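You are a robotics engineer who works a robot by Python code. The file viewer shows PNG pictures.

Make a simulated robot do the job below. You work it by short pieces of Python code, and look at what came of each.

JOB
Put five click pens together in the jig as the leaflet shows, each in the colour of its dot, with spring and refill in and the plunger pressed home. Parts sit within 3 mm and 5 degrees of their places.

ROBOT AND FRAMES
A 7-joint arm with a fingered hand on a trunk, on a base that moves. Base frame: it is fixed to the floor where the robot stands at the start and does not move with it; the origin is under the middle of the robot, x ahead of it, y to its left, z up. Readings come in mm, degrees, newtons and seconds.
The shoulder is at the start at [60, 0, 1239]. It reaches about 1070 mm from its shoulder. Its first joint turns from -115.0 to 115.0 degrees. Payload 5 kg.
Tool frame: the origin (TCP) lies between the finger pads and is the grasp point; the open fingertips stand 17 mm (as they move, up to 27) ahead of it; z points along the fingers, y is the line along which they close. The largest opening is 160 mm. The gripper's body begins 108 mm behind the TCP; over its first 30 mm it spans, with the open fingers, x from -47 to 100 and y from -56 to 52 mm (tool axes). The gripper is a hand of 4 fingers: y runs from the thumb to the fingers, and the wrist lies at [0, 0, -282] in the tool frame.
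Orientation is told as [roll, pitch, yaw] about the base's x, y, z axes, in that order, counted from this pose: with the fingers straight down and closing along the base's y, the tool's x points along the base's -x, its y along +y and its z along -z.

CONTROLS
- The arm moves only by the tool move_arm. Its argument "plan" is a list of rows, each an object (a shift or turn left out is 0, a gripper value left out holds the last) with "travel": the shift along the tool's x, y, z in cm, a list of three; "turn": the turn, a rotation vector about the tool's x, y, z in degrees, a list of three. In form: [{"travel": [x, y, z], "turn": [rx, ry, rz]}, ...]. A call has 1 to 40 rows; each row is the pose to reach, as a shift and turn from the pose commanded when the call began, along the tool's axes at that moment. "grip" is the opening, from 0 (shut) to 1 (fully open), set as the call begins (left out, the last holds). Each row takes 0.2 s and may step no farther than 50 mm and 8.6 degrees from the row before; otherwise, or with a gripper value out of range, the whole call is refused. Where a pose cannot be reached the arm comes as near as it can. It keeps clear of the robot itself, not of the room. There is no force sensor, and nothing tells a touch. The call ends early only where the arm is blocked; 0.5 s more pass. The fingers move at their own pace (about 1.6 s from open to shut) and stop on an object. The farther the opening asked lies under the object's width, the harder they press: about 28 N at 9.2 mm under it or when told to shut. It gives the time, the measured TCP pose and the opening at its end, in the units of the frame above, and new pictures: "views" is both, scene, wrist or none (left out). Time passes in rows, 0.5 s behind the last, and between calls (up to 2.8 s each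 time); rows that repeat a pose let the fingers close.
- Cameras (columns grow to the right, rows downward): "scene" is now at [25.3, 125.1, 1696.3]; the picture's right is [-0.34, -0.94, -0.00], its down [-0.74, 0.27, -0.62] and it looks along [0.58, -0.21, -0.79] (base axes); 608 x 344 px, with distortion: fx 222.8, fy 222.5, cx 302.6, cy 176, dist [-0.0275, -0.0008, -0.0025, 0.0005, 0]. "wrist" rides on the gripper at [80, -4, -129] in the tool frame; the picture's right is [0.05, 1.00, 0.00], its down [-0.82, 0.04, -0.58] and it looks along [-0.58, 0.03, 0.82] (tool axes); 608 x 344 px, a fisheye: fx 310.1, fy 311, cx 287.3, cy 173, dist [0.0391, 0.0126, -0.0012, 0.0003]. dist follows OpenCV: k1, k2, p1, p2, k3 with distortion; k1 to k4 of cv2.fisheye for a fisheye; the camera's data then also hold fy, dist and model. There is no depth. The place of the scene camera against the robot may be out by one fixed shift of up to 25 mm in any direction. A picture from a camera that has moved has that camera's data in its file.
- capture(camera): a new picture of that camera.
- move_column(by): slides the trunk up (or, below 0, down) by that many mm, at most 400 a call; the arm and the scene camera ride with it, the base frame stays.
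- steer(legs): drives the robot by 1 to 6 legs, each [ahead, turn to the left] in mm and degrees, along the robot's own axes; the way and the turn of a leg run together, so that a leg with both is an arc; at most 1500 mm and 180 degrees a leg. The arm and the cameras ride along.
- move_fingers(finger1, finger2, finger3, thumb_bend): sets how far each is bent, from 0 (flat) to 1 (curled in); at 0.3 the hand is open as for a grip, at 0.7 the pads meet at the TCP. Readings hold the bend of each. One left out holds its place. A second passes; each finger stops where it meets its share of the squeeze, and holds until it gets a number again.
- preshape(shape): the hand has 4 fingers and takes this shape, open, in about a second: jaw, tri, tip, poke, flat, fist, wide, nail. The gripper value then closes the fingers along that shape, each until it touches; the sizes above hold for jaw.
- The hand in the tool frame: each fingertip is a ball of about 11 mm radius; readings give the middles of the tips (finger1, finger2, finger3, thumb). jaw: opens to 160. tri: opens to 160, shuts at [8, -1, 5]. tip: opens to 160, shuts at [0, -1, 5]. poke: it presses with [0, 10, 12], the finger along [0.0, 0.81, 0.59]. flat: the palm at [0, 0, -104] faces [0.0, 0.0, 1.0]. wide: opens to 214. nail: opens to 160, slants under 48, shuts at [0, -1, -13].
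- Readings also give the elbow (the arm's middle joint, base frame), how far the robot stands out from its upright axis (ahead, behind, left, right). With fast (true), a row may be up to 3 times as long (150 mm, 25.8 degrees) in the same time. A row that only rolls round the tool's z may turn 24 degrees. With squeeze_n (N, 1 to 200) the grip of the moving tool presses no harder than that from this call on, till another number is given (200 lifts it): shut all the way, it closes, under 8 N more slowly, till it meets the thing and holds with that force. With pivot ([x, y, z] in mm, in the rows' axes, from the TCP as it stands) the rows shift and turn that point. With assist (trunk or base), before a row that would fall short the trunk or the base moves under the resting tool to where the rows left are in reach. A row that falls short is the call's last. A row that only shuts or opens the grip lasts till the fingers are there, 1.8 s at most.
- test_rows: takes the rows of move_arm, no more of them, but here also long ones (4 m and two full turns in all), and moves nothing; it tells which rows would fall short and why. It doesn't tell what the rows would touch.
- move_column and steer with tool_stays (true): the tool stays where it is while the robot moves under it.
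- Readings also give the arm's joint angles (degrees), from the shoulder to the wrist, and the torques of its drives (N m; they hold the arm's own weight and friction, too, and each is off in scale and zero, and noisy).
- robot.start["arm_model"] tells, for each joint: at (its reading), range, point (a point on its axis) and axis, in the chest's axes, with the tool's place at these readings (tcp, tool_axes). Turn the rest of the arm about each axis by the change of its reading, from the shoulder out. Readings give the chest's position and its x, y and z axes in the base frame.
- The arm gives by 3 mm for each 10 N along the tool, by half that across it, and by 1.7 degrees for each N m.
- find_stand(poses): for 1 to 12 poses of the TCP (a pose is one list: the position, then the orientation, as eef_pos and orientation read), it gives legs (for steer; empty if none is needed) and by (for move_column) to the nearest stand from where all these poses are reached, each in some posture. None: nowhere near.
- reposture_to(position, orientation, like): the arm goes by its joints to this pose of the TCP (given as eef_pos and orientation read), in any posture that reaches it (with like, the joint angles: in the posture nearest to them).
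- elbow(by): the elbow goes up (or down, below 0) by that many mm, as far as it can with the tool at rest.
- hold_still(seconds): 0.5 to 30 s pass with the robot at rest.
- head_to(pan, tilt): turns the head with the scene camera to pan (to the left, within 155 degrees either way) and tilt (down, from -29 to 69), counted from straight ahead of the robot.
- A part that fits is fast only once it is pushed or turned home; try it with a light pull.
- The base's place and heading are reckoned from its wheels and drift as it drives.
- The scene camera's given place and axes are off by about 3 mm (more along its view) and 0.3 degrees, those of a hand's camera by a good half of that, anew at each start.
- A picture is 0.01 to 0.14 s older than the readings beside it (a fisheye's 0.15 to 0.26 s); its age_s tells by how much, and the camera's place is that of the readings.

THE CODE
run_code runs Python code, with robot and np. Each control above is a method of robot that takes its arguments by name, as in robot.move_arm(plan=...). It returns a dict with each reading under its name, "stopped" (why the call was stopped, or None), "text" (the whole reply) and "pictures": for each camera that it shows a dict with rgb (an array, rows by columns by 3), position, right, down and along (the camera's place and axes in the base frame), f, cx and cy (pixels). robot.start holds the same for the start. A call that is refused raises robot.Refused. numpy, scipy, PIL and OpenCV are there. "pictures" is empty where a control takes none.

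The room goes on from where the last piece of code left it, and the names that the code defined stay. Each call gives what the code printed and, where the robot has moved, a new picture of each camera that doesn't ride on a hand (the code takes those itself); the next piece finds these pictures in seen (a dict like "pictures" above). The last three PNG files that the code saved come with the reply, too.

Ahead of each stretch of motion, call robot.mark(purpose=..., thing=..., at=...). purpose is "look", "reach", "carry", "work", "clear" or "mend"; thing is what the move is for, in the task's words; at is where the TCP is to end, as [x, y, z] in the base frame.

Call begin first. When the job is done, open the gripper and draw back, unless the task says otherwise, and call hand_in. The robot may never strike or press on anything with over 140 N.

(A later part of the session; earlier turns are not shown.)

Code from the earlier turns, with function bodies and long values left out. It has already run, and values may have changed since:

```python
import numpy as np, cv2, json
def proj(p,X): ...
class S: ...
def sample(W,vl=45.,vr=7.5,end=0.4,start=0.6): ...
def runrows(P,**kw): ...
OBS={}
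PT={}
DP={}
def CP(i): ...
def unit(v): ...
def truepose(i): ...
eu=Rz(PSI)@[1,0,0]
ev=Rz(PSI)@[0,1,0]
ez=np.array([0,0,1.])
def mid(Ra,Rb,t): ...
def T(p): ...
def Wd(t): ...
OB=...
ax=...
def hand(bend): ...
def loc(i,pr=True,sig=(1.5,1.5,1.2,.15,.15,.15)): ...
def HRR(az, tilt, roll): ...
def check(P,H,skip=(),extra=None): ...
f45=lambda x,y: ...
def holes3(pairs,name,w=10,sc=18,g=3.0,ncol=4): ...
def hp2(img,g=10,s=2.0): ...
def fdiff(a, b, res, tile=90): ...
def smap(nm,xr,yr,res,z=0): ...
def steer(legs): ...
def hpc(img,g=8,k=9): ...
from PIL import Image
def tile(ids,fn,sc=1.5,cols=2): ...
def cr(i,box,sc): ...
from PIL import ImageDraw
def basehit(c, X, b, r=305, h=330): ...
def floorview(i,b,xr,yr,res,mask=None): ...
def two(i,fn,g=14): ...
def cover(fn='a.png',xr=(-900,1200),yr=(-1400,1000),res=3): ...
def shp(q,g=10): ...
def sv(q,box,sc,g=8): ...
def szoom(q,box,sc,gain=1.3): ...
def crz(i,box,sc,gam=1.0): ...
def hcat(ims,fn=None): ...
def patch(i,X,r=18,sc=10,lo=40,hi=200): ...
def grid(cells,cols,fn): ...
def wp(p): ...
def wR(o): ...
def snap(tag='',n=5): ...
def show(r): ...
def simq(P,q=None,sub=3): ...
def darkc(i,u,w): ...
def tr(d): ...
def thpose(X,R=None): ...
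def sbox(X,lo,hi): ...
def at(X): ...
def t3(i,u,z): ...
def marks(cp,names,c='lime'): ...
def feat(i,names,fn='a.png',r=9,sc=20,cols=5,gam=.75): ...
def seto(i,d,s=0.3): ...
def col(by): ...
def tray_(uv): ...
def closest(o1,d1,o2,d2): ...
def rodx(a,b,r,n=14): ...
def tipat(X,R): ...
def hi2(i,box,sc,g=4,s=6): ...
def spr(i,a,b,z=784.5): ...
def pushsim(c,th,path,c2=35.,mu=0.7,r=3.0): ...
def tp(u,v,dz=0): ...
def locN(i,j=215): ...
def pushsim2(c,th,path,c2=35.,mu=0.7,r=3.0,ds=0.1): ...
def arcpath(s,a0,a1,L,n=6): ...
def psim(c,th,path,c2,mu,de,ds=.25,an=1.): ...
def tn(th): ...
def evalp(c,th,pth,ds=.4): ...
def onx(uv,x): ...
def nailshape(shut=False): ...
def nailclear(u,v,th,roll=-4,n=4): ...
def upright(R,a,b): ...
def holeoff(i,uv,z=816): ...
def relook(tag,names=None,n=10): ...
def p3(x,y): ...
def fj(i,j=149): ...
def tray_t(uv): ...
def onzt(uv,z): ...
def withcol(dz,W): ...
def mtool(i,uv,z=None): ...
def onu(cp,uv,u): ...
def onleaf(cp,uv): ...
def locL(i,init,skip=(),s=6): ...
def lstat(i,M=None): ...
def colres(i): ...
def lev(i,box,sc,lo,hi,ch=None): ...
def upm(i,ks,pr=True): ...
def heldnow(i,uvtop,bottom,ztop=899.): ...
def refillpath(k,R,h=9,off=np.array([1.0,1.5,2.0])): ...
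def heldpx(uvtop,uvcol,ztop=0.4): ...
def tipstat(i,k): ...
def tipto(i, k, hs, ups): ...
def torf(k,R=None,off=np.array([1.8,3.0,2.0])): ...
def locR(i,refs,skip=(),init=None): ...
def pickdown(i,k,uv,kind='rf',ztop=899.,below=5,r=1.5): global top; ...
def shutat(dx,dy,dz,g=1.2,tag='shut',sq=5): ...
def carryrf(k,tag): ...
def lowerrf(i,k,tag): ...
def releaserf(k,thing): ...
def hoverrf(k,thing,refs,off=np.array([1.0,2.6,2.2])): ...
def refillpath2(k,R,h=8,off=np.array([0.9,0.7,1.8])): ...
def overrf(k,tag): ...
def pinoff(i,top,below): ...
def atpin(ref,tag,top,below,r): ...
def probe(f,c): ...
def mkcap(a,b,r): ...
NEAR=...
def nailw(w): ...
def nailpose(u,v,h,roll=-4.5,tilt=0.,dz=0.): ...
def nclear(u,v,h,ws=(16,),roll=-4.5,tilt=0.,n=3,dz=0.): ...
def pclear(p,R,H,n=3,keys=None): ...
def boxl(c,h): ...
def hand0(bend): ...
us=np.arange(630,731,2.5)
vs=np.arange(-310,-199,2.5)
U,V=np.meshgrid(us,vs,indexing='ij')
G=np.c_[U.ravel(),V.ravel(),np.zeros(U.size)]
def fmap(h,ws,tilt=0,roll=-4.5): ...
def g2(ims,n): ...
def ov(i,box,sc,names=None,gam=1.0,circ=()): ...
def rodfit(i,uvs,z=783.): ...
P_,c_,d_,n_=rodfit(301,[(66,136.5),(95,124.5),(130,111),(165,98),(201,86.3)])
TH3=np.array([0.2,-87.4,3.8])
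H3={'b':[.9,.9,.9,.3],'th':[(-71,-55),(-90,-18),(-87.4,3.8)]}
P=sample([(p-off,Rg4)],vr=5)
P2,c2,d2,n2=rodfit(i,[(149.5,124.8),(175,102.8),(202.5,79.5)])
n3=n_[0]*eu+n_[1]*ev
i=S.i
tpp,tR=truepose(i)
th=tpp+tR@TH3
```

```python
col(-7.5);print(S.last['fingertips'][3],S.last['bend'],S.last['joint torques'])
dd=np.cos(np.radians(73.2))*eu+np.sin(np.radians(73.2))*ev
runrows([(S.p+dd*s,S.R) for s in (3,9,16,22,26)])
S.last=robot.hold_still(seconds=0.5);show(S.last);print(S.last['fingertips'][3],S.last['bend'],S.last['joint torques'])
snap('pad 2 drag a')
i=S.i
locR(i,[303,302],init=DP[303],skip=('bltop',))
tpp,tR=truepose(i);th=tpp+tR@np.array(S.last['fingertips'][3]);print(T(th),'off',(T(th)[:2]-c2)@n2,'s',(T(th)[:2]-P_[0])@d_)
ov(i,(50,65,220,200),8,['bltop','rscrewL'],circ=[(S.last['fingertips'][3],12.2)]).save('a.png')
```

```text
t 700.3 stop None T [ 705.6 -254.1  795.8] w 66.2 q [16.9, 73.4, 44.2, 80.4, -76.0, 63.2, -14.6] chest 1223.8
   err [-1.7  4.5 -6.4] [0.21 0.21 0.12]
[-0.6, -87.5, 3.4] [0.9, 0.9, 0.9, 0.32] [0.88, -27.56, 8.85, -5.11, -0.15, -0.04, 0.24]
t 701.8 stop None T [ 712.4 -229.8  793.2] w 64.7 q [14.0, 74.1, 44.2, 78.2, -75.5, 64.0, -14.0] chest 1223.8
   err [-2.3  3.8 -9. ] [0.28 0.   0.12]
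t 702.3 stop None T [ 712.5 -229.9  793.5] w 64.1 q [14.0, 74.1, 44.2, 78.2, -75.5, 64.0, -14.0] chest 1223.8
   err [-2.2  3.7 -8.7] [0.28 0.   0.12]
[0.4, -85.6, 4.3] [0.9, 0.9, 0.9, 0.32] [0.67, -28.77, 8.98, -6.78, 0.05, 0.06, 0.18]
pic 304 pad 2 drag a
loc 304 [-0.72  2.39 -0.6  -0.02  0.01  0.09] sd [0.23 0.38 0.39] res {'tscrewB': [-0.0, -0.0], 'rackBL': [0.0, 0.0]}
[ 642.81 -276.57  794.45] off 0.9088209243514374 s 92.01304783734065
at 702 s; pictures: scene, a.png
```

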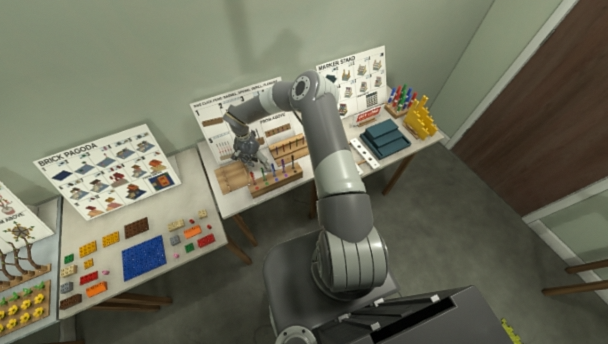

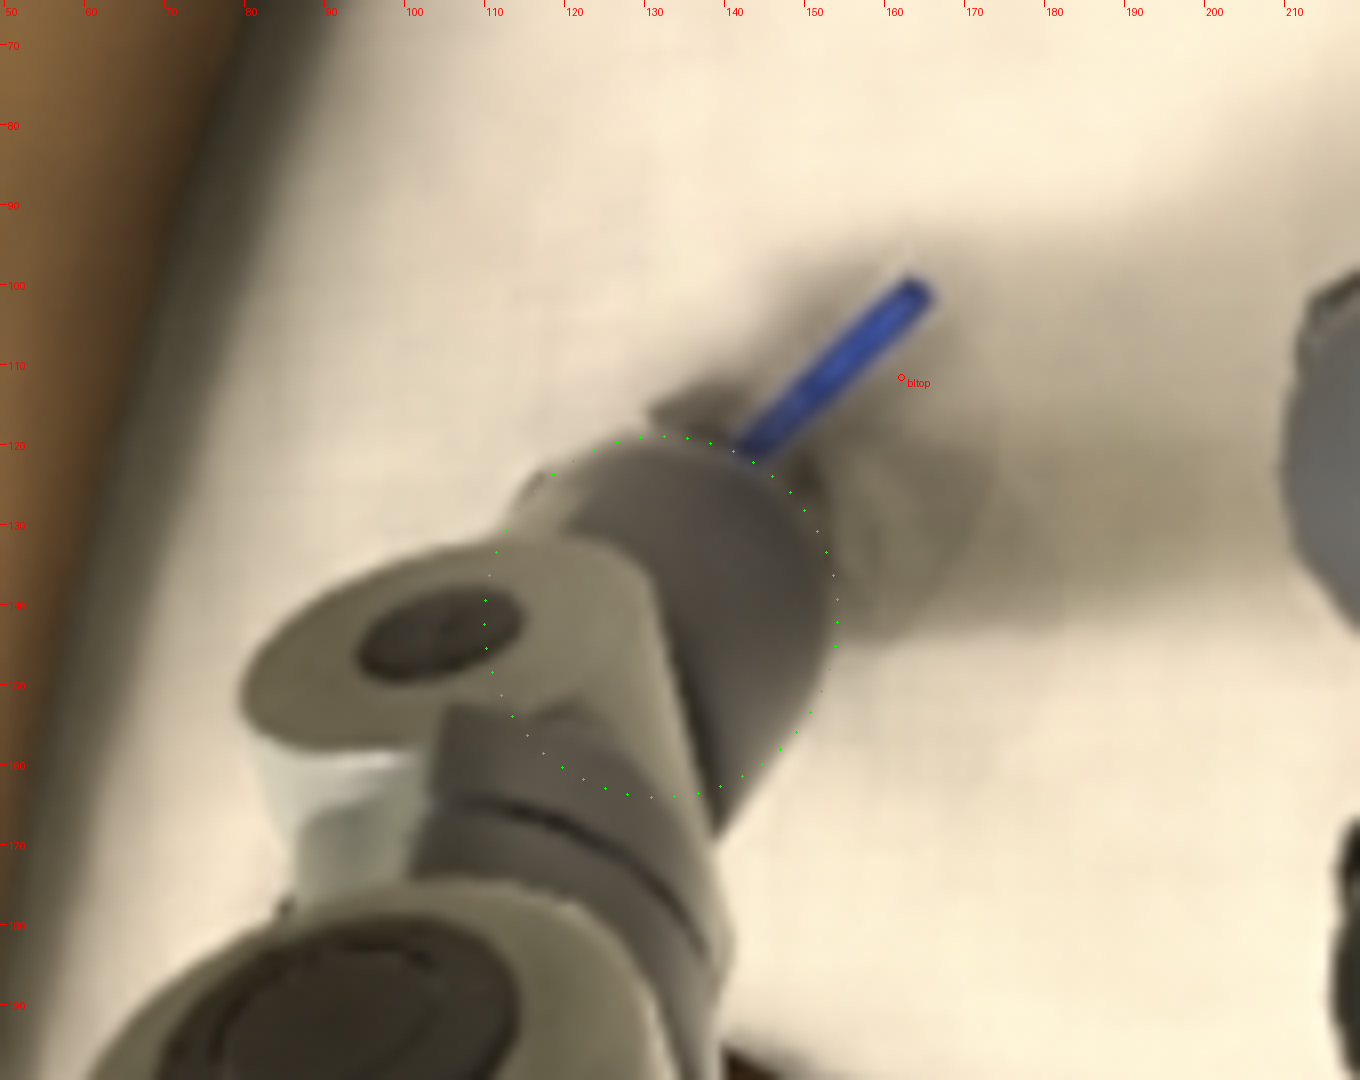

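```python
P2,c2,d2,n2=rodfit(304,[(143,121.3),(153,111),(164.5,100)])
print('tip guess',P2[-1]-d2*112)
tipx=P2[-1]-np.array([np.cos(np.radians(75.5)),np.sin(np.radians(75.5))])*112;print(tipx)
dq=np.array([np.cos(np.radians(73)),np.sin(np.radians(73))])
res=[]
for az in range(140,191,5):
  for tilt in (0,5,10,15,20,25):
    for roll in (3,8,12):
      R=HRR(az,tilt,roll);o=[]
      for s in (-13,5,25,48):
        X=tipx+dq*s;p=Wd([*X,793.3])-R@TH3;o+=[q for q in pclear(p,R,H3,3) if q[2]!='thtip'][:1]
      res.append((min(o),az,tilt,roll))
res.sort(reverse=True)
for r_ in res[:14]: print(r_)
R=HRR(160,15,8);print(pclear(Wd([*(tipx-dq*13),793.3])-R@TH3,R,H3,6))
```

```text
[[641.1, -269.6], [643.4, -260.1], [646.1, -250.3]] heading 75.4 res [ 0.04 -0.07  0.03] len 20.0
tip guess [ 617.83 -358.63]
[ 618.07 -358.69]
((10.1, 'rack2', 'f3tip'), 180, 25, 3)
((10.1, 'rack2', 'f3tip'), 175, 15, 3)
((9.2, 'jig', 'f1tip'), 180, 20, 8)
((9.1, 'rack2', 'f3tip'), 170, 10, 3)
((8.9, 'rack1', 'f3tip'), 180, 25, 8)
((8.6, 'jig', 'f1tip'), 180, 20, 3)
((7.8, 'rack2', 'f3tip'), 175, 15, 8)
((7.2, 'rack2', 'f3tip'), 155, 0, 3)
((7.1, 'rack2', 'f3tip'), 175, 15, 12)
((7.0, 'bar1', 'cam'), 165, 5, 3)
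((6.7, 'rack2', 'f3tip'), 175, 20, 3)
((6.1, 'rack2', 'f3tip'), 160, 5, 3)
((5.8, 'jig', 'f1mid'), 185, 25, 8)
((5.7, 'jig', 'f1tip'), 180, 15, 8)
[(-6.4, 'rack2', 'f3tip'), (6.2, 'rack1', 'f3tip'), (11.9, 'pl0', 'f3tip'), (13.0, 'jig', 'thtip'), (20.5, 'peg0', 'f3tip'), (21.4, 'rack3', 'f3mid')]
at 702 s; pictures: none, as the robot has not moved
```

```python
tpp,tR=truepose(304);off=tpp-S.p;print(off)
Rp=HRR(175,15,9)
dq=np.array([np.cos(np.radians(75.4)),np.sin(np.radians(75.4))])
X=tipx-dq*13
ph=Wd([*X,793.3+14])-Rp@TH3
Rm_=mid(S.R,Rp,0.5);thnow=T(tpp+tR@TH3)
pm=Wd([(thnow[0]+X[0])/2+4,(thnow[1]+X[1])/2+8,822])-Rm_@TH3
P=sample([(S.p+ez*12,S.R),(pm-off,Rm_),(ph-off,Rp)],vr=7)
S.off=off.copy()
check(P,H3,skip=('table',))
print([T(p+off+R@TH3).round(0).tolist() for p,R in P])
```

```text
[-1.78  5.93 -7.7 ]
q range [ 15.  73.  44.  78. -75.  66. -64.] [ 18.  74.  46.  80. -74.  79. -18.] max step [0.8 1.5 0.8 0.7 0.8 2.7 8.1]
8 rows; nearest: [(12.7, 'jig', 'f1tip', 7), (14.9, 'rack2', 'f3tip', 7), (21.5, 'rack1', 'thtip', 7), (22.9, 'bar1', 'cam', 7)]
every row is in reach
[[640.0, -283.0, 813.0], [636.0, -294.0, 818.0], [634.0, -306.0, 820.0], [632.0, -318.0, 822.0], [629.0, -332.0, 821.0], [623.0, -349.0, 817.0], [618.0, -362.0, 812.0], [615.0, -371.0, 807.0]]
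at 703 s; pictures: scene
```

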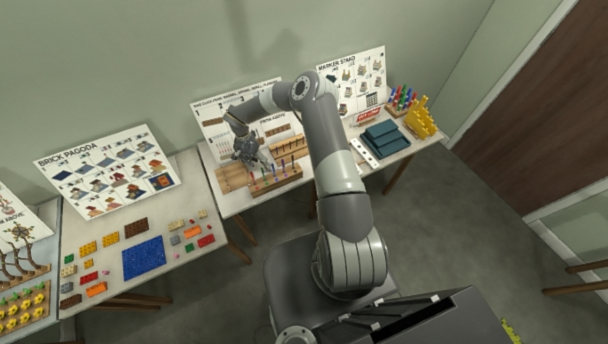

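```python
runrows([(S.p+ez*7,S.R)]+P)
S.last=robot.hold_still(seconds=0.5);show(S.last);print(S.last['fingertips'],S.last['bend'],S.last['joint torques'])
snap('behind tip')
i=S.i
DP[i]=DP[304].copy()
ov(i,(0,0,608,344),3,gam=1,circ=[(S.last['fingertips'][3],12.2)],names=['rscrewL','tscrewB','tscrewF','trayFR','trayBR','trayBL','rackBL','rackFL','rackFR','rscrewR','leafBL','pl3t','pl4t','pl2t','pl0t','pl1t','pl0b','pl1b','jscrewR','jscrewL','jigBL','h0','h1','h2','h3','h4','jigBRb']).save('a.png')
```

```text
t 705.0 stop None T [ 636.9 -289.2  798.3] w 65.3 q [18.2, 74.4, 43.3, 79.6, -75.0, 78.6, -64.1] chest 1226.7
   err [-3.5  4.1 -6.6] [0.41 0.04 0.21]
t 705.6 stop None T [ 638.6 -288.9  797.2] w 65.3 q [18.1, 74.5, 43.2, 79.5, -75.0, 78.6, -64.1] chest 1226.7
   err [-1.9  4.8 -7.7] [0.21 0.06 0.17]
[[30.6, -21.2, -29.9], [0.0, -21.4, -32.2], [-29.4, -21.2, -30.5], [0.3, -86.4, 4.4]] [0.9, 0.9, 0.9, 0.32] [0.18, -27.32, 8.47, -6.1, 0.0, 0.51, 0.24]
pic 305 behind tip
at 706 s; pictures: scene, a.png
```

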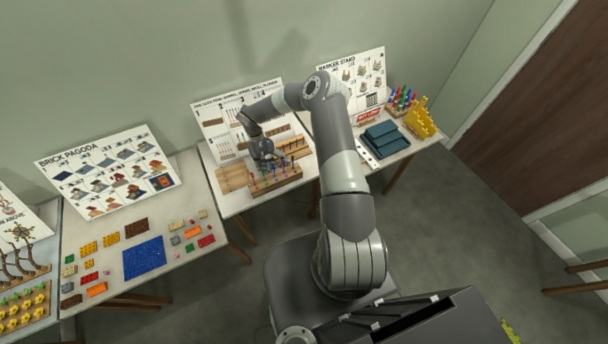

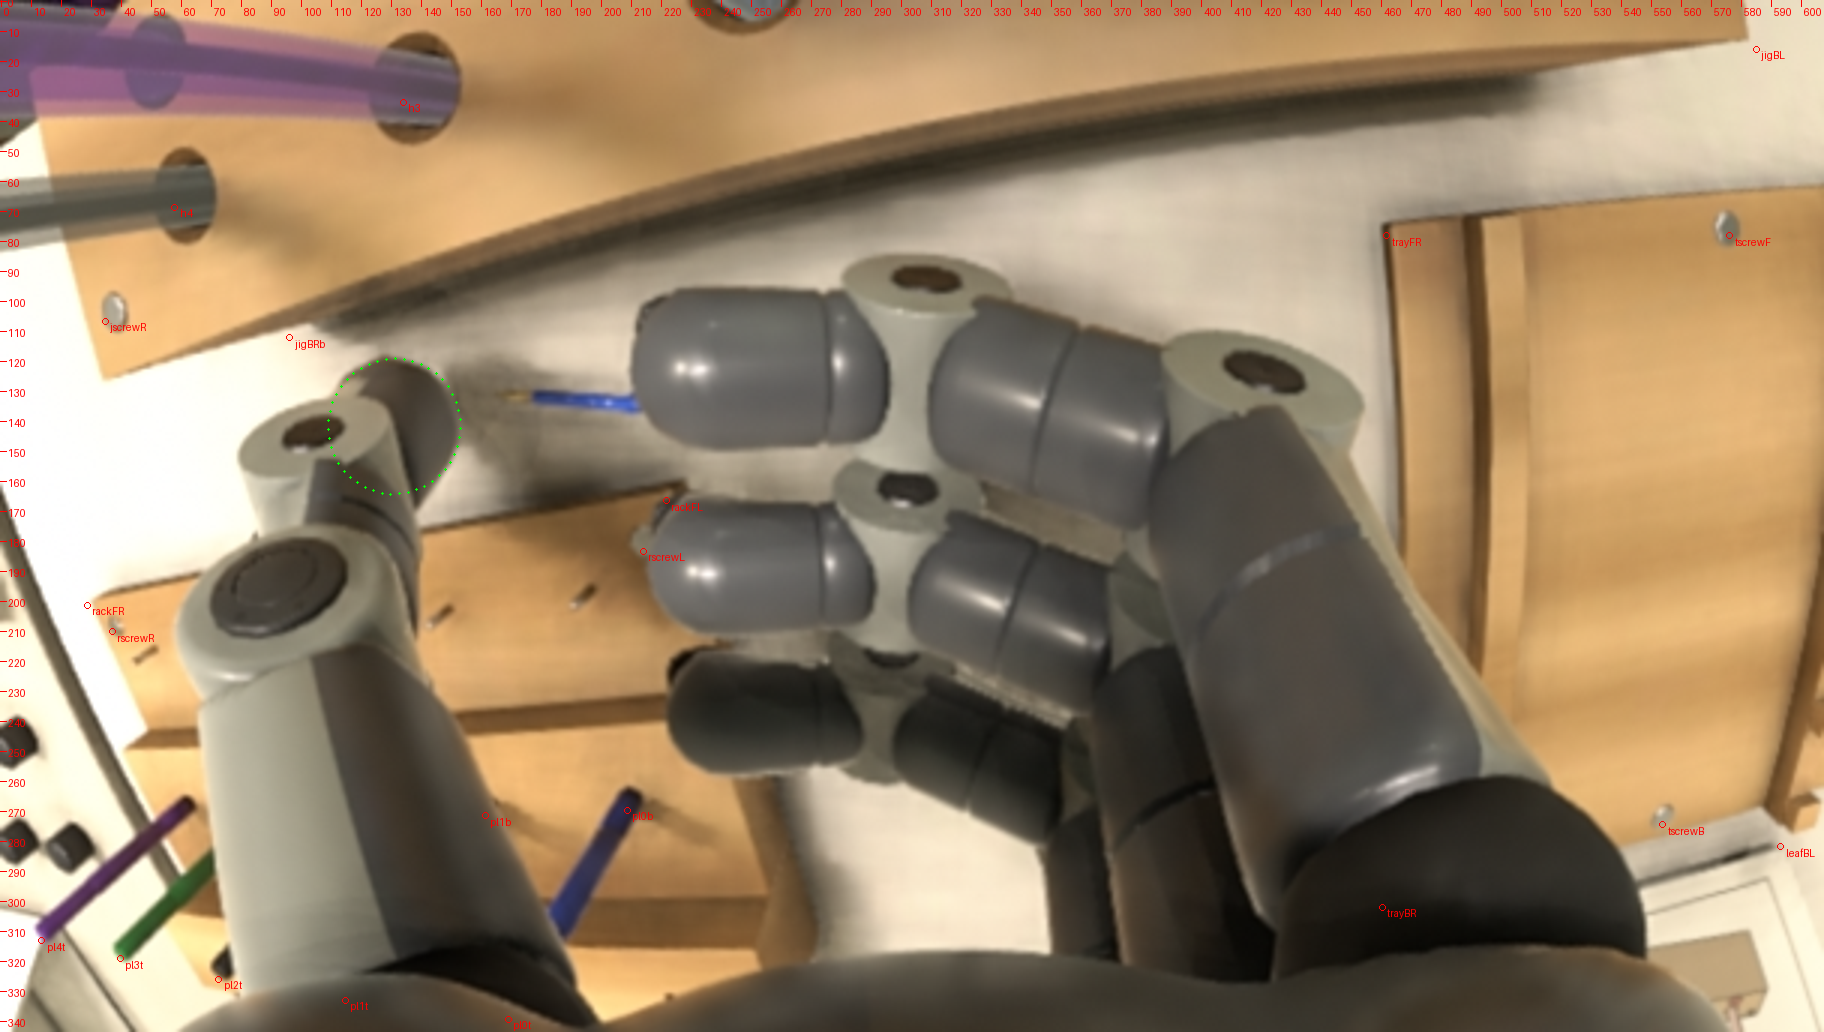

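```python
i=305
def fz(i,names,h=10,sc=14):
    cp=CP(i);ims=[]
    for n in names:
        u=proj(cp,PT[n])[0].round().astype(int);x0=min(max(u[0]-h,0),608-2*h);y0=min(max(u[1]-h,0),344-2*h)
        ims.append(ov(i,(x0,y0,x0+2*h,y0+2*h),sc,[n]))
    return g2(ims,min(len(ims),6))
fz(i,['jscrewR','rscrewR','tscrewF','tscrewB','trayFR','pl0b','pl4t','pl3t','jigBL','rackFR'],h=10,sc=15).save('a.png')
ov(i,(140,110,230,155),16).save('b.png')
```

```text
at 706 s; pictures: a.png, b.png
```

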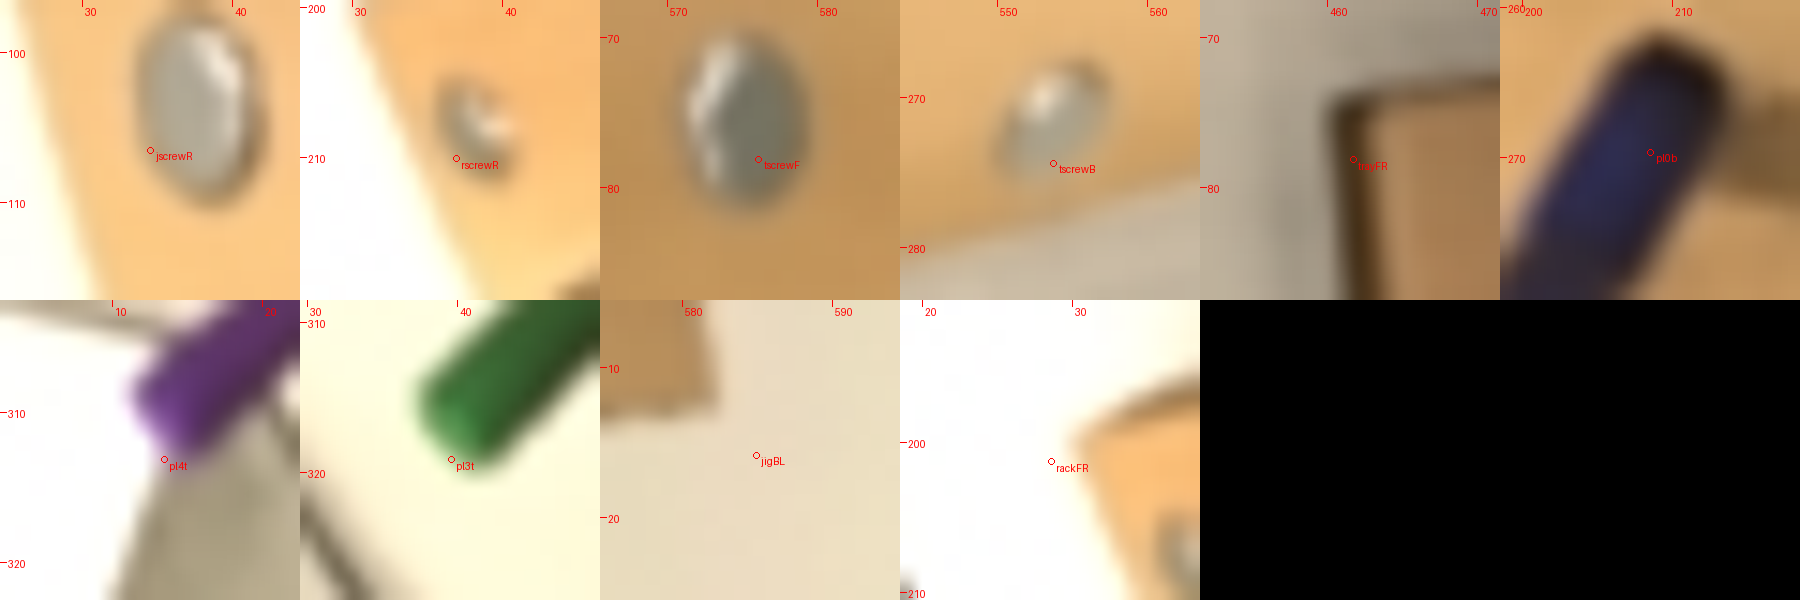

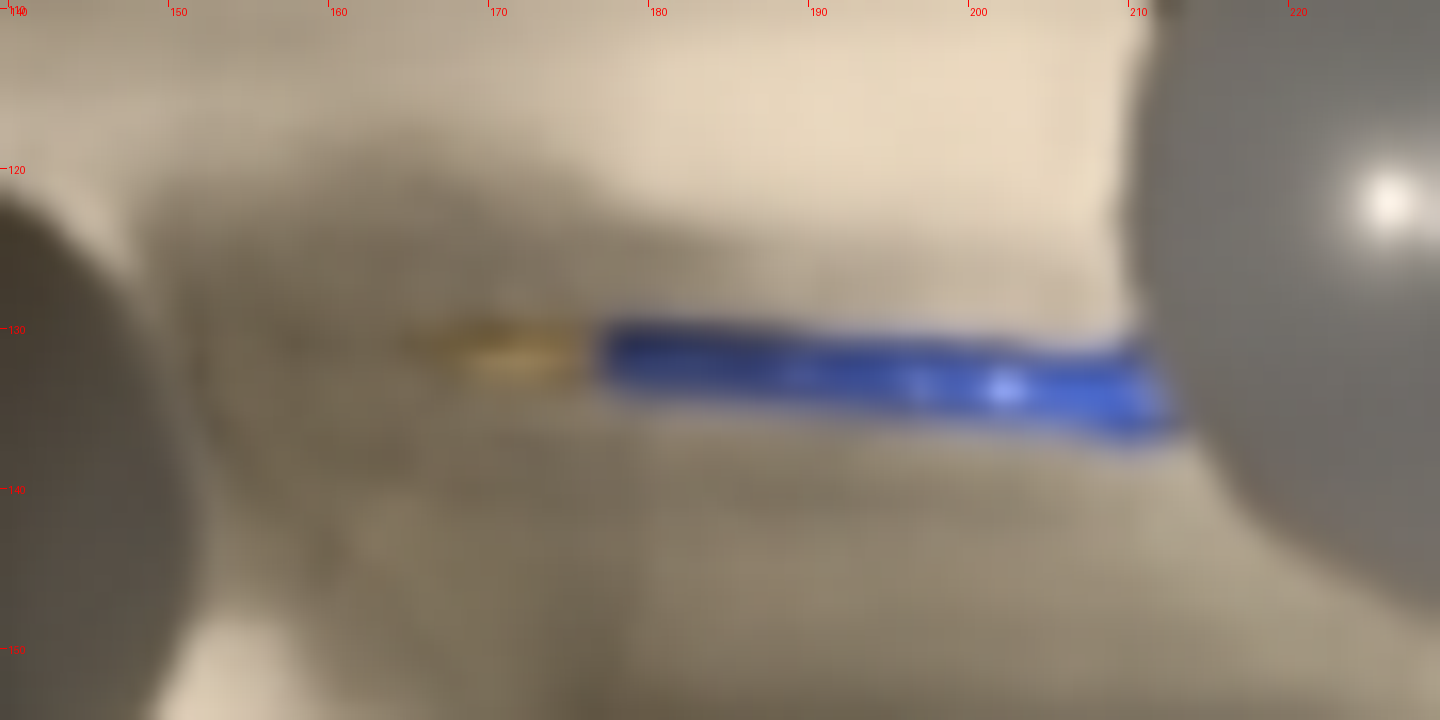

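```python
seto(i,{'jscrewR':(3.3,-2.5),'rscrewR':(1.3,-2.0),'tscrewF':(-0.9,-2.3),'tscrewB':(0,-2.8),'trayFR':(0.9,-3.0),'pl4t':(0.5,-2.3),'pl3t':(0.5,-2.2),'jigBL':(-2.5,-3.2),'rackFR':(1.5,-1.3)},0.5)
loc(i,sig=(2.5,2.5,2,.25,.25,.25))
P3,c3,d3_,n3_=rodfit(i,[(165.5,131.2),(177.5,132),(195,133.1),(209,134.1)],783.8)
TH3=np.array([0.3,-86.6,4.2])
tpp,tR=truepose(i);th=tpp+tR@TH3
dq=unit(np.r_[P2[-1]-P3[0],0])[:2];nq=np.array([dq[1],-dq[0]]);print('heading by ends',np.degrees(np.arctan2(dq[1],dq[0])),np.linalg.norm(P2[-1]-P3[0]))
print(T(th),'off',(T(th)[:2]-P3[0])@nq,'s',(T(th)[:2]-P3[0])@dq)
```

```text
loc 305 [0.52 1.7  1.02 0.01 0.23 0.04] sd [0.12 0.26 0.17] res {'jscrewR': [-0.4, -0.8], 'rscrewR': [-0.1, 0.3], 'tscrewF': [-0.2, -0.2], 'tscrewB': [0.4, 0.1], 'trayFR': [-1.0, 0.5], 'pl4t': [0.4, 0.3], 'pl3t': [0.6, -0.1], 'jigBL': [0.4, 0.1], 'rackFR': [-0.2, -0.3]}
[[615.2, -360.8], [617.4, -353.0], [620.3, -342.0], [622.6, -333.5]] heading 74.9 res [-0.01  0.02 -0.01  0.  ] len 28.3
heading by ends 74.38163384750895 114.7942512419393
[ 613.96 -370.22  806.74] off 1.3353186551538996 s -9.392775569856196
at 706 s; pictures: none, as the robot has not moved
```

```python
n3=nq[0]*eu+nq[1]*ev;dd=dq[0]*eu+dq[1]*ev
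runrows([(S.p-n3*1.1-dd*1-ez*7,S.R)])
S.last=robot.hold_still(seconds=0.5);show(S.last);print(S.last['fingertips'][3],S.last['bend'],S.last['joint torques'])
snap('behind tip low')
i=S.i
locR(i,[305],init=DP[305])
tpp,tR=truepose(i);th=tpp+tR@TH3
print(T(th),'off',(T(th)[:2]-P3[0])@nq,'s',(T(th)[:2]-P3[0])@dq,pclear(tpp-ez*(T(th)[2]-793),tR,H3,4))
PT['bltip']=Wd([*P3[0],783.8])
ov(i,(100,105,230,170),14,['bltip'],circ=[(TH3,12.2)]).save('b.png')
```

```text
t 706.2 stop None T [ 636.7 -290.4  786.8] w 65.3 q [18.0, 75.2, 42.9, 79.1, -75.0, 78.1, -64.0] chest 1226.7
   err [ -2.3   3.8 -11.1] [0.21 0.06 0.17]
t 706.7 stop None T [ 636.8 -290.   786.5] w 65.3 q [17.9, 75.2, 42.9, 79.1, -75.1, 78.1, -63.9] chest 1226.7
   err [ -2.2   4.2 -11.4] [0.21 0.06 0.17]
[0.3, -86.4, 4.4] [0.9, 0.9, 0.9, 0.32] [0.46, -28.16, 9.22, -4.74, 0.18, 0.35, 0.16]
pic 306 behind tip low
loc 306 [-0.92  2.15  0.34 -0.    0.04  0.05] sd [0.11 0.22 0.14] res {'jscrewR': [-0.4, -1.2], 'rscrewR': [0.3, 0.4], 'tscrewF': [-0.3, -0.2], 'tscrewB': [0.5, 0.0], 'trayFR': [-1.0, 0.4], 'pl4t': [0.3, 0.1], 'pl3t': [0.2, 0.2], 'jigBL': [0.3, 0.2], 'rackFR': [-0.1, -0.3]}
[ 613.16 -371.02  799.4 ] off 0.773061720574832 s -10.379559621864423 [(8.2, 'rack2', 'f3tip'), (10.8, 'jig', 'f1tip'), (11.5, 'rack1', 'f3tip'), (16.3, 'bar1', 'cam')]
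at 707 s; pictures: scene, b.png
```

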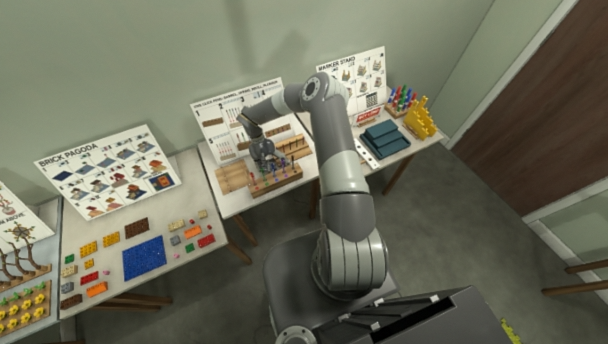

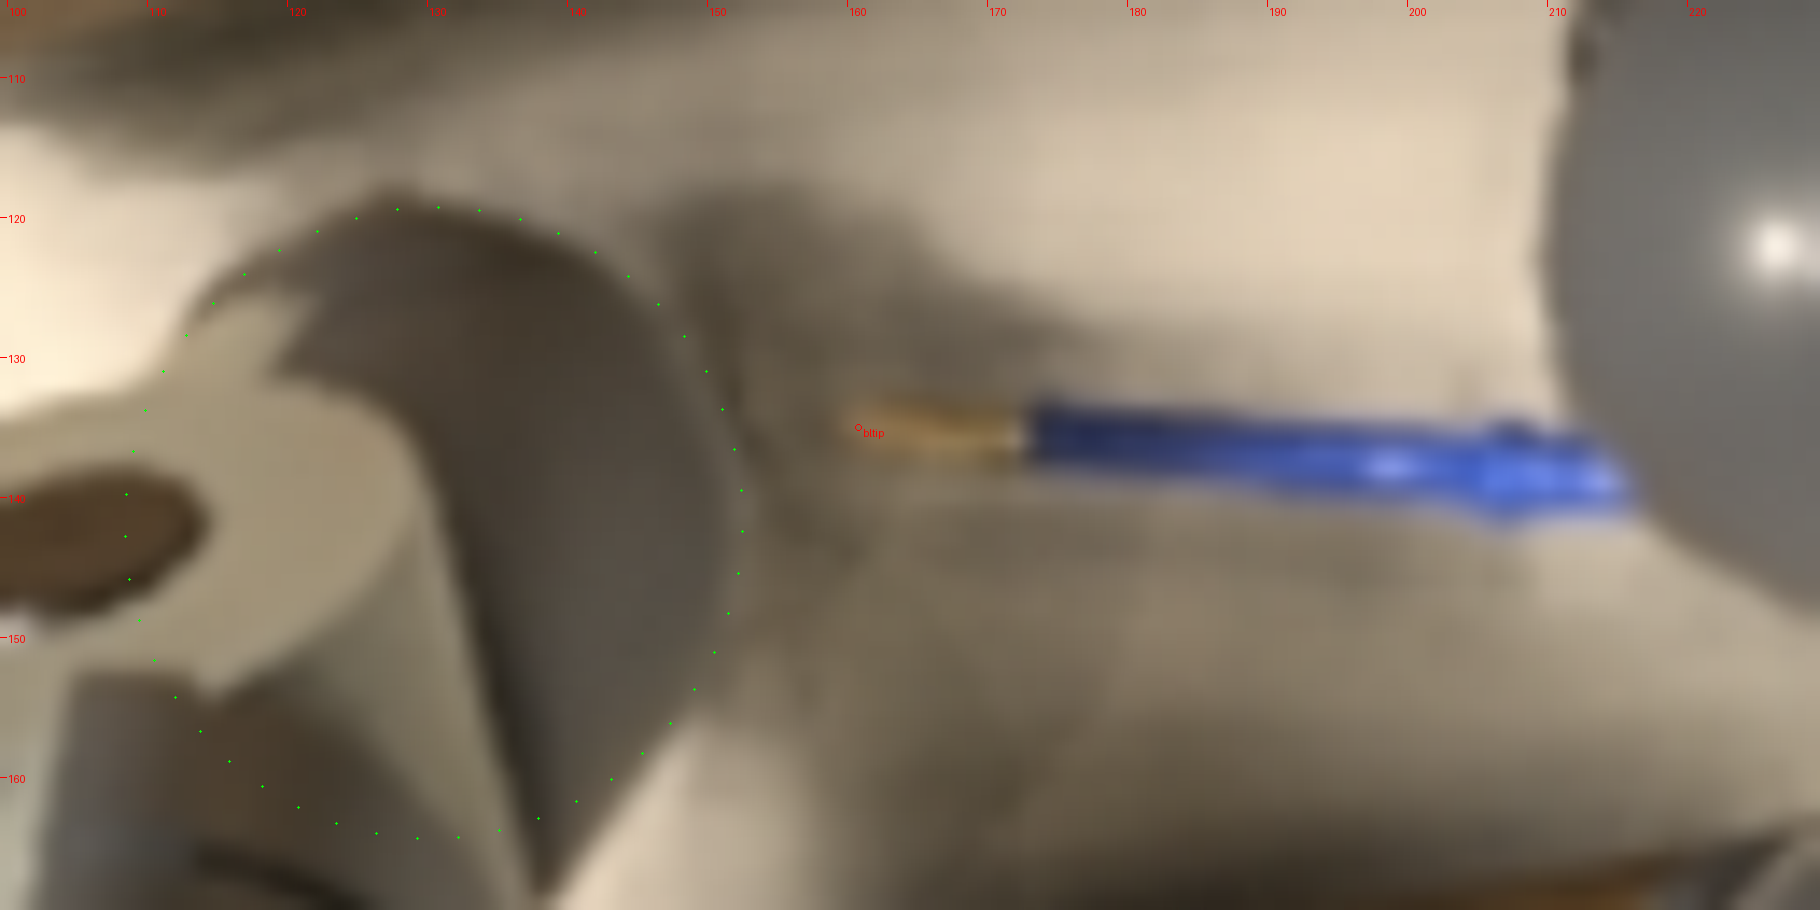

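```python
col(-7);print(S.last['fingertips'][3],S.last['bend'],S.last['joint torques'])
runrows([(S.p+dd*s-n3*min(0.5,s*0.1),S.R) for s in (2,5,9,14,19,24)])
S.last=robot.hold_still(seconds=0.5);show(S.last);print(S.last['fingertips'][3],S.last['bend'],S.last['joint torques'])
snap('push a')
i=S.i
locR(i,[306,305],init=DP[306])
tpp,tR=truepose(i);th=tpp+tR@np.array(S.last['fingertips'][3])
print(T(th),'off',(T(th)[:2]-P3[0])@nq,'s',(T(th)[:2]-P3[0])@dq,pclear(tpp,tR,H3,4))
ov(i,(80,95,230,180),12,['bltip'],circ=[(S.last['fingertips'][3],12.2)]).save('b.png')
```

```text
t 707.5 stop None T [ 637.5 -291.7  783.1] w 64.2 q [18.2, 75.0, 43.4, 79.3, -75.6, 78.7, -63.9] chest 1216.5
   err [-1.3  2.7 -4.6] [0.12 0.07 0.19]
[0.5, -86.3, 4.7] [0.9, 0.9, 0.9, 0.32] [-0.5, -26.8, 7.84, -5.83, 0.08, 0.49, 0.16]
t 709.2 stop None T [ 642.5 -266.8  784.2] w 59.7 q [15.4, 75.4, 43.3, 77.7, -75.1, 79.7, -62.9] chest 1216.5
   err [-2.5  4.2 -3.5] [-0.44  0.25  0.05]
t 709.7 stop None T [ 642.1 -266.3  782.3] w 63.1 q [15.6, 75.5, 43.5, 77.8, -75.0, 79.4, -63.0] chest 1216.4
   err [-3.   4.6 -5.4] [0.12 0.07 0.09]
[-0.4, -83.8, 3.9] [0.9, 0.9, 0.9, 0.33] [0.64, -27.7, 9.02, -5.61, 0.25, 0.43, 0.1]
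pic 307 push a
loc 307 [ 0.34  1.7   1.91 -0.    0.15  0.11] sd [0.14 0.27 0.3 ] res {'rscrewR': [-0.2, -0.1], 'tscrewF': [0.1, -0.1], 'trayFR': [-0.1, 0.1], 'pl3t': [0.2, 0.0]}
[ 620.06 -345.8   795.21] off 0.6366992715336182 s 15.77043945112171 [(12.6, 'rack1', 'thtip'), (15.8, 'bar1', 'cam'), (16.2, 'jig', 'f1tip'), (22.4, 'peg0', 'thtip')]
at 710 s; pictures: scene, b.png
```

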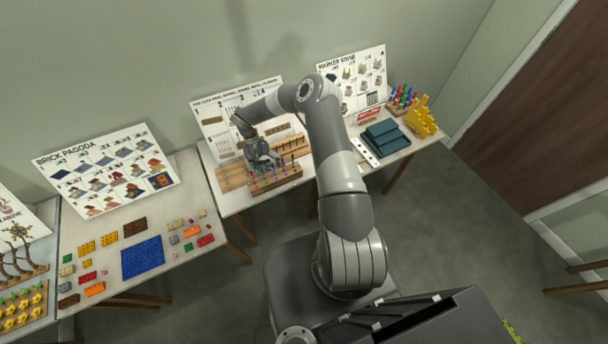

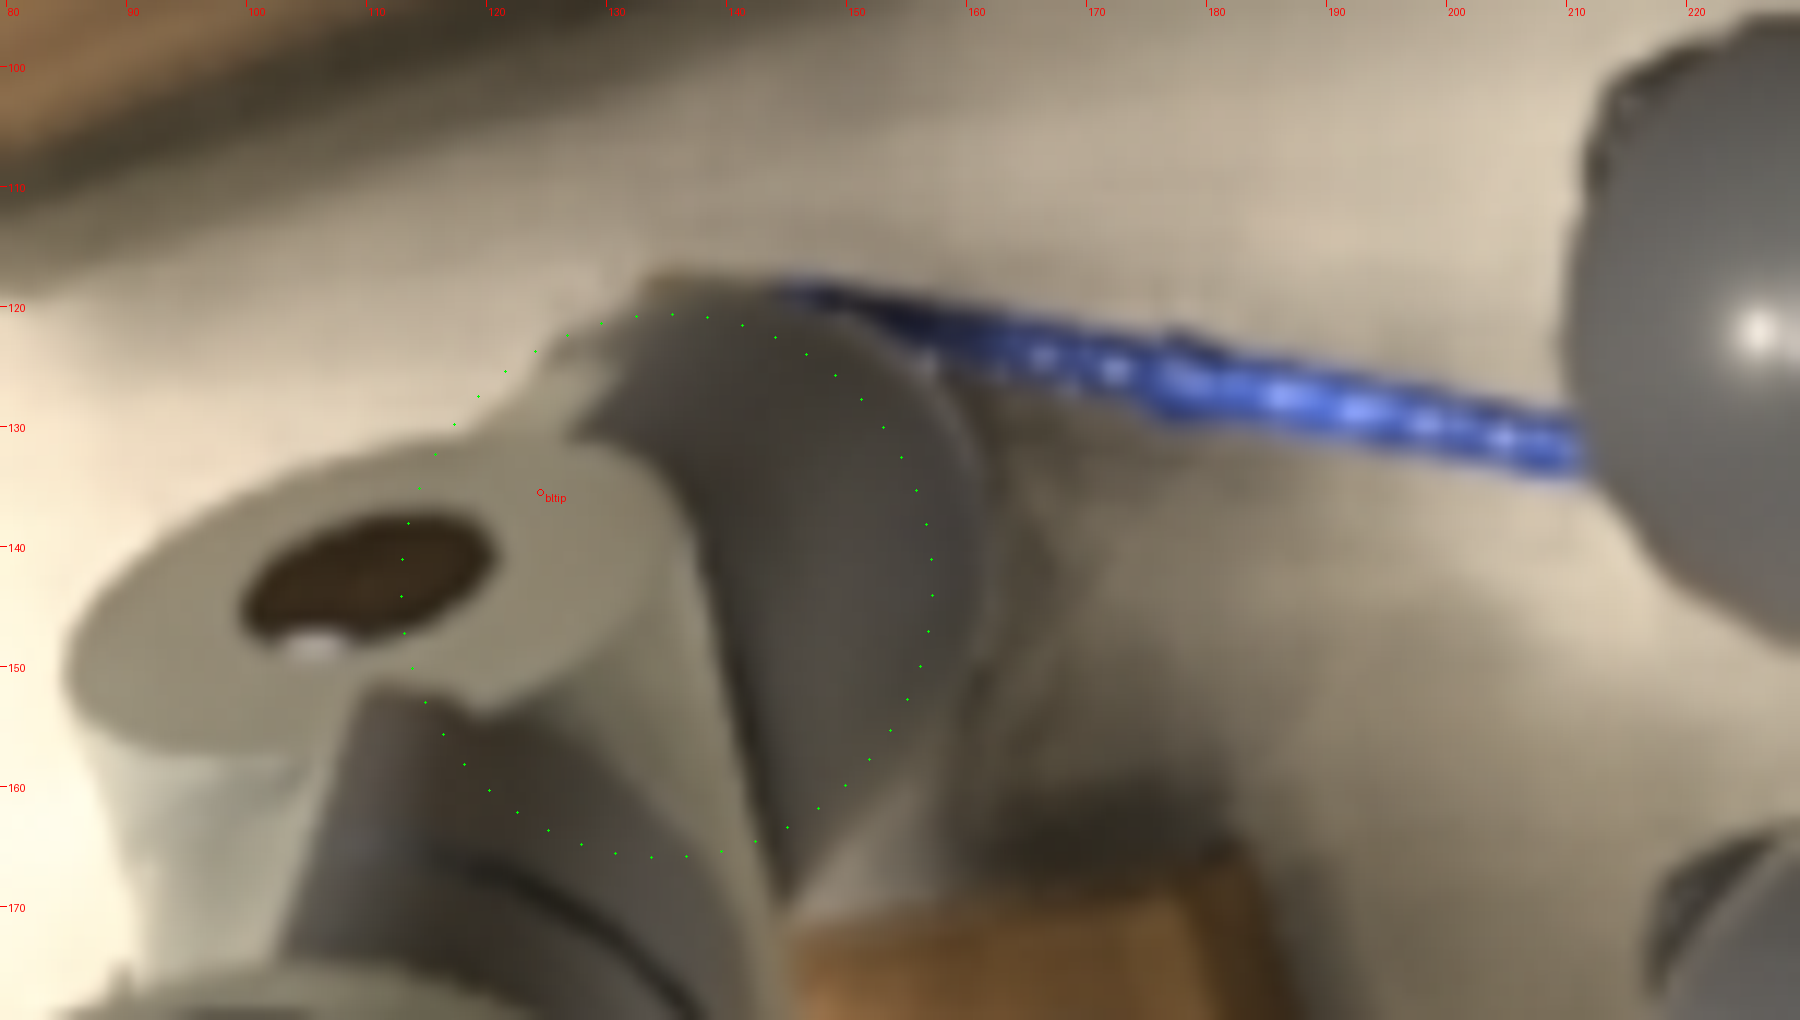

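```python
P4,c4,d4,n4=rodfit(307,[(133,117.6),(160,122.7),(178,125.8),(195,128.8),(209,131.3)],783.7)
print('top',P4[2]+d4*84)
import matplotlib
matplotlib.use('Agg')
import matplotlib.pyplot as plt
us=np.arange(610,731,3.);vs=np.arange(-300,-199,3.);U,V=np.meshgrid(us,vs);G=np.c_[U.ravel(),V.ravel(),0*U.ravel()]@np.eye(3)
def fmap2(h,ws,tilt=0,roll=-4.5):
    o=[]
    for w in ws:
        C,N=hand(nailw(w) if w else nailshape(True));p,R=nailpose(0,0,h,roll,tilt);X0=T(p+C[:,:3]@R.T);X=(X0[None]+G[:,None]).reshape(-1,3)
        o.append(np.min([(OB[k](X).reshape(len(G),-1)-C[:,3]).min(1) for k in NEAR],axis=0).reshape(U.shape))
    return np.min(o,0)
hs=[-50,-40,-30,-20,-10,0,10,25,40,55,150,170]
fig,ax=plt.subplots(3,4,figsize=(18,11))
for a,h in zip(ax.ravel(),hs):
    m=fmap2(h,(20,0));im=a.pcolormesh(U,V,m,vmin=-6,vmax=6,cmap='RdYlGn');a.set_title('h=%d max %.1f at %s'%(h,m.max(),(U.ravel()[m.argmax()],V.ravel()[m.argmax()])));a.set_aspect('equal')
plt.tight_layout();plt.savefig('a.png',dpi=100)
```

```text
[[606.5, -351.0], [613.5, -333.9], [617.6, -323.2], [621.2, -313.6], [624.2, -306.0]] heading 68.6 res [-0.09  0.12  0.04 -0.01 -0.06] len 48.3
top [ 648.19 -245.01]
Traceback (most recent call last):
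  File "code607", line 3, in <module>
    import matplotlib
ModuleNotFoundError: No module named 'matplotlib'
at 710 s; pictures: none, as the robot has not moved
```

```python
us=np.arange(610,731,3.);vs=np.arange(-300,-199,3.);U,V=np.meshgrid(us,vs);G=np.c_[U.ravel(),V.ravel(),0*U.ravel()]
def fmap2(h,ws,tilt=0,roll=-4.5):
    o=[]
    for w in ws:
        C,N=hand(nailw(w) if w else nailshape(True));p,R=nailpose(0,0,h,roll,tilt);X0=T(p+C[:,:3]@R.T);X=(X0[None]+G[:,None]).reshape(-1,3)
        o.append(np.min([(OB[k](X).reshape(len(G),-1)-C[:,3]).min(1) for k in NEAR],axis=0).reshape(U.shape))
    return np.min(o,0)
def drawmap(m,title,sc=10):
    c=np.zeros(m.shape+(3,),np.uint8);c[:]=(200,60,60);c[m>-6]=(240,150,60);c[m>-3.5]=(240,240,90);c[m>-0.5]=(150,230,120);c[m>2.5]=(30,170,60)
    im=Image.fromarray(c[::-1]).resize((m.shape[1]*sc,m.shape[0]*sc),Image.NEAREST);d=ImageDraw.Draw(im);d.text((40,2),title,fill=(0,0,0))
    for k,u in enumerate(us):
        if (u-610)%30==0: d.line([(k*sc+sc/2,0),(k*sc+sc/2,im.size[1])],fill=(90,90,90));d.text((k*sc+sc/2+2,im.size[1]-12),'%d'%u,fill=(0,0,0))
    for k,v in enumerate(vs[::-1]):
        if v%30==0: d.line([(0,k*sc+sc/2),(im.size[0],k*sc+sc/2)],fill=(90,90,90));d.text((2,k*sc+sc/2),'%d'%v,fill=(0,0,0))
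    return im
ims=[]
for h in [-50,-40,-30,-20,-10,0,10,25,40,55,150,170]:
    m=fmap2(h,(20,0));ims.append(drawmap(m,'h=%d max %.1f at %d,%d'%(h,m.max(),U.ravel()[m.argmax()],V.ravel()[m.argmax()])))
g2(ims,4).save('a.png')
```

```text
at 710 s; pictures: a.png
```

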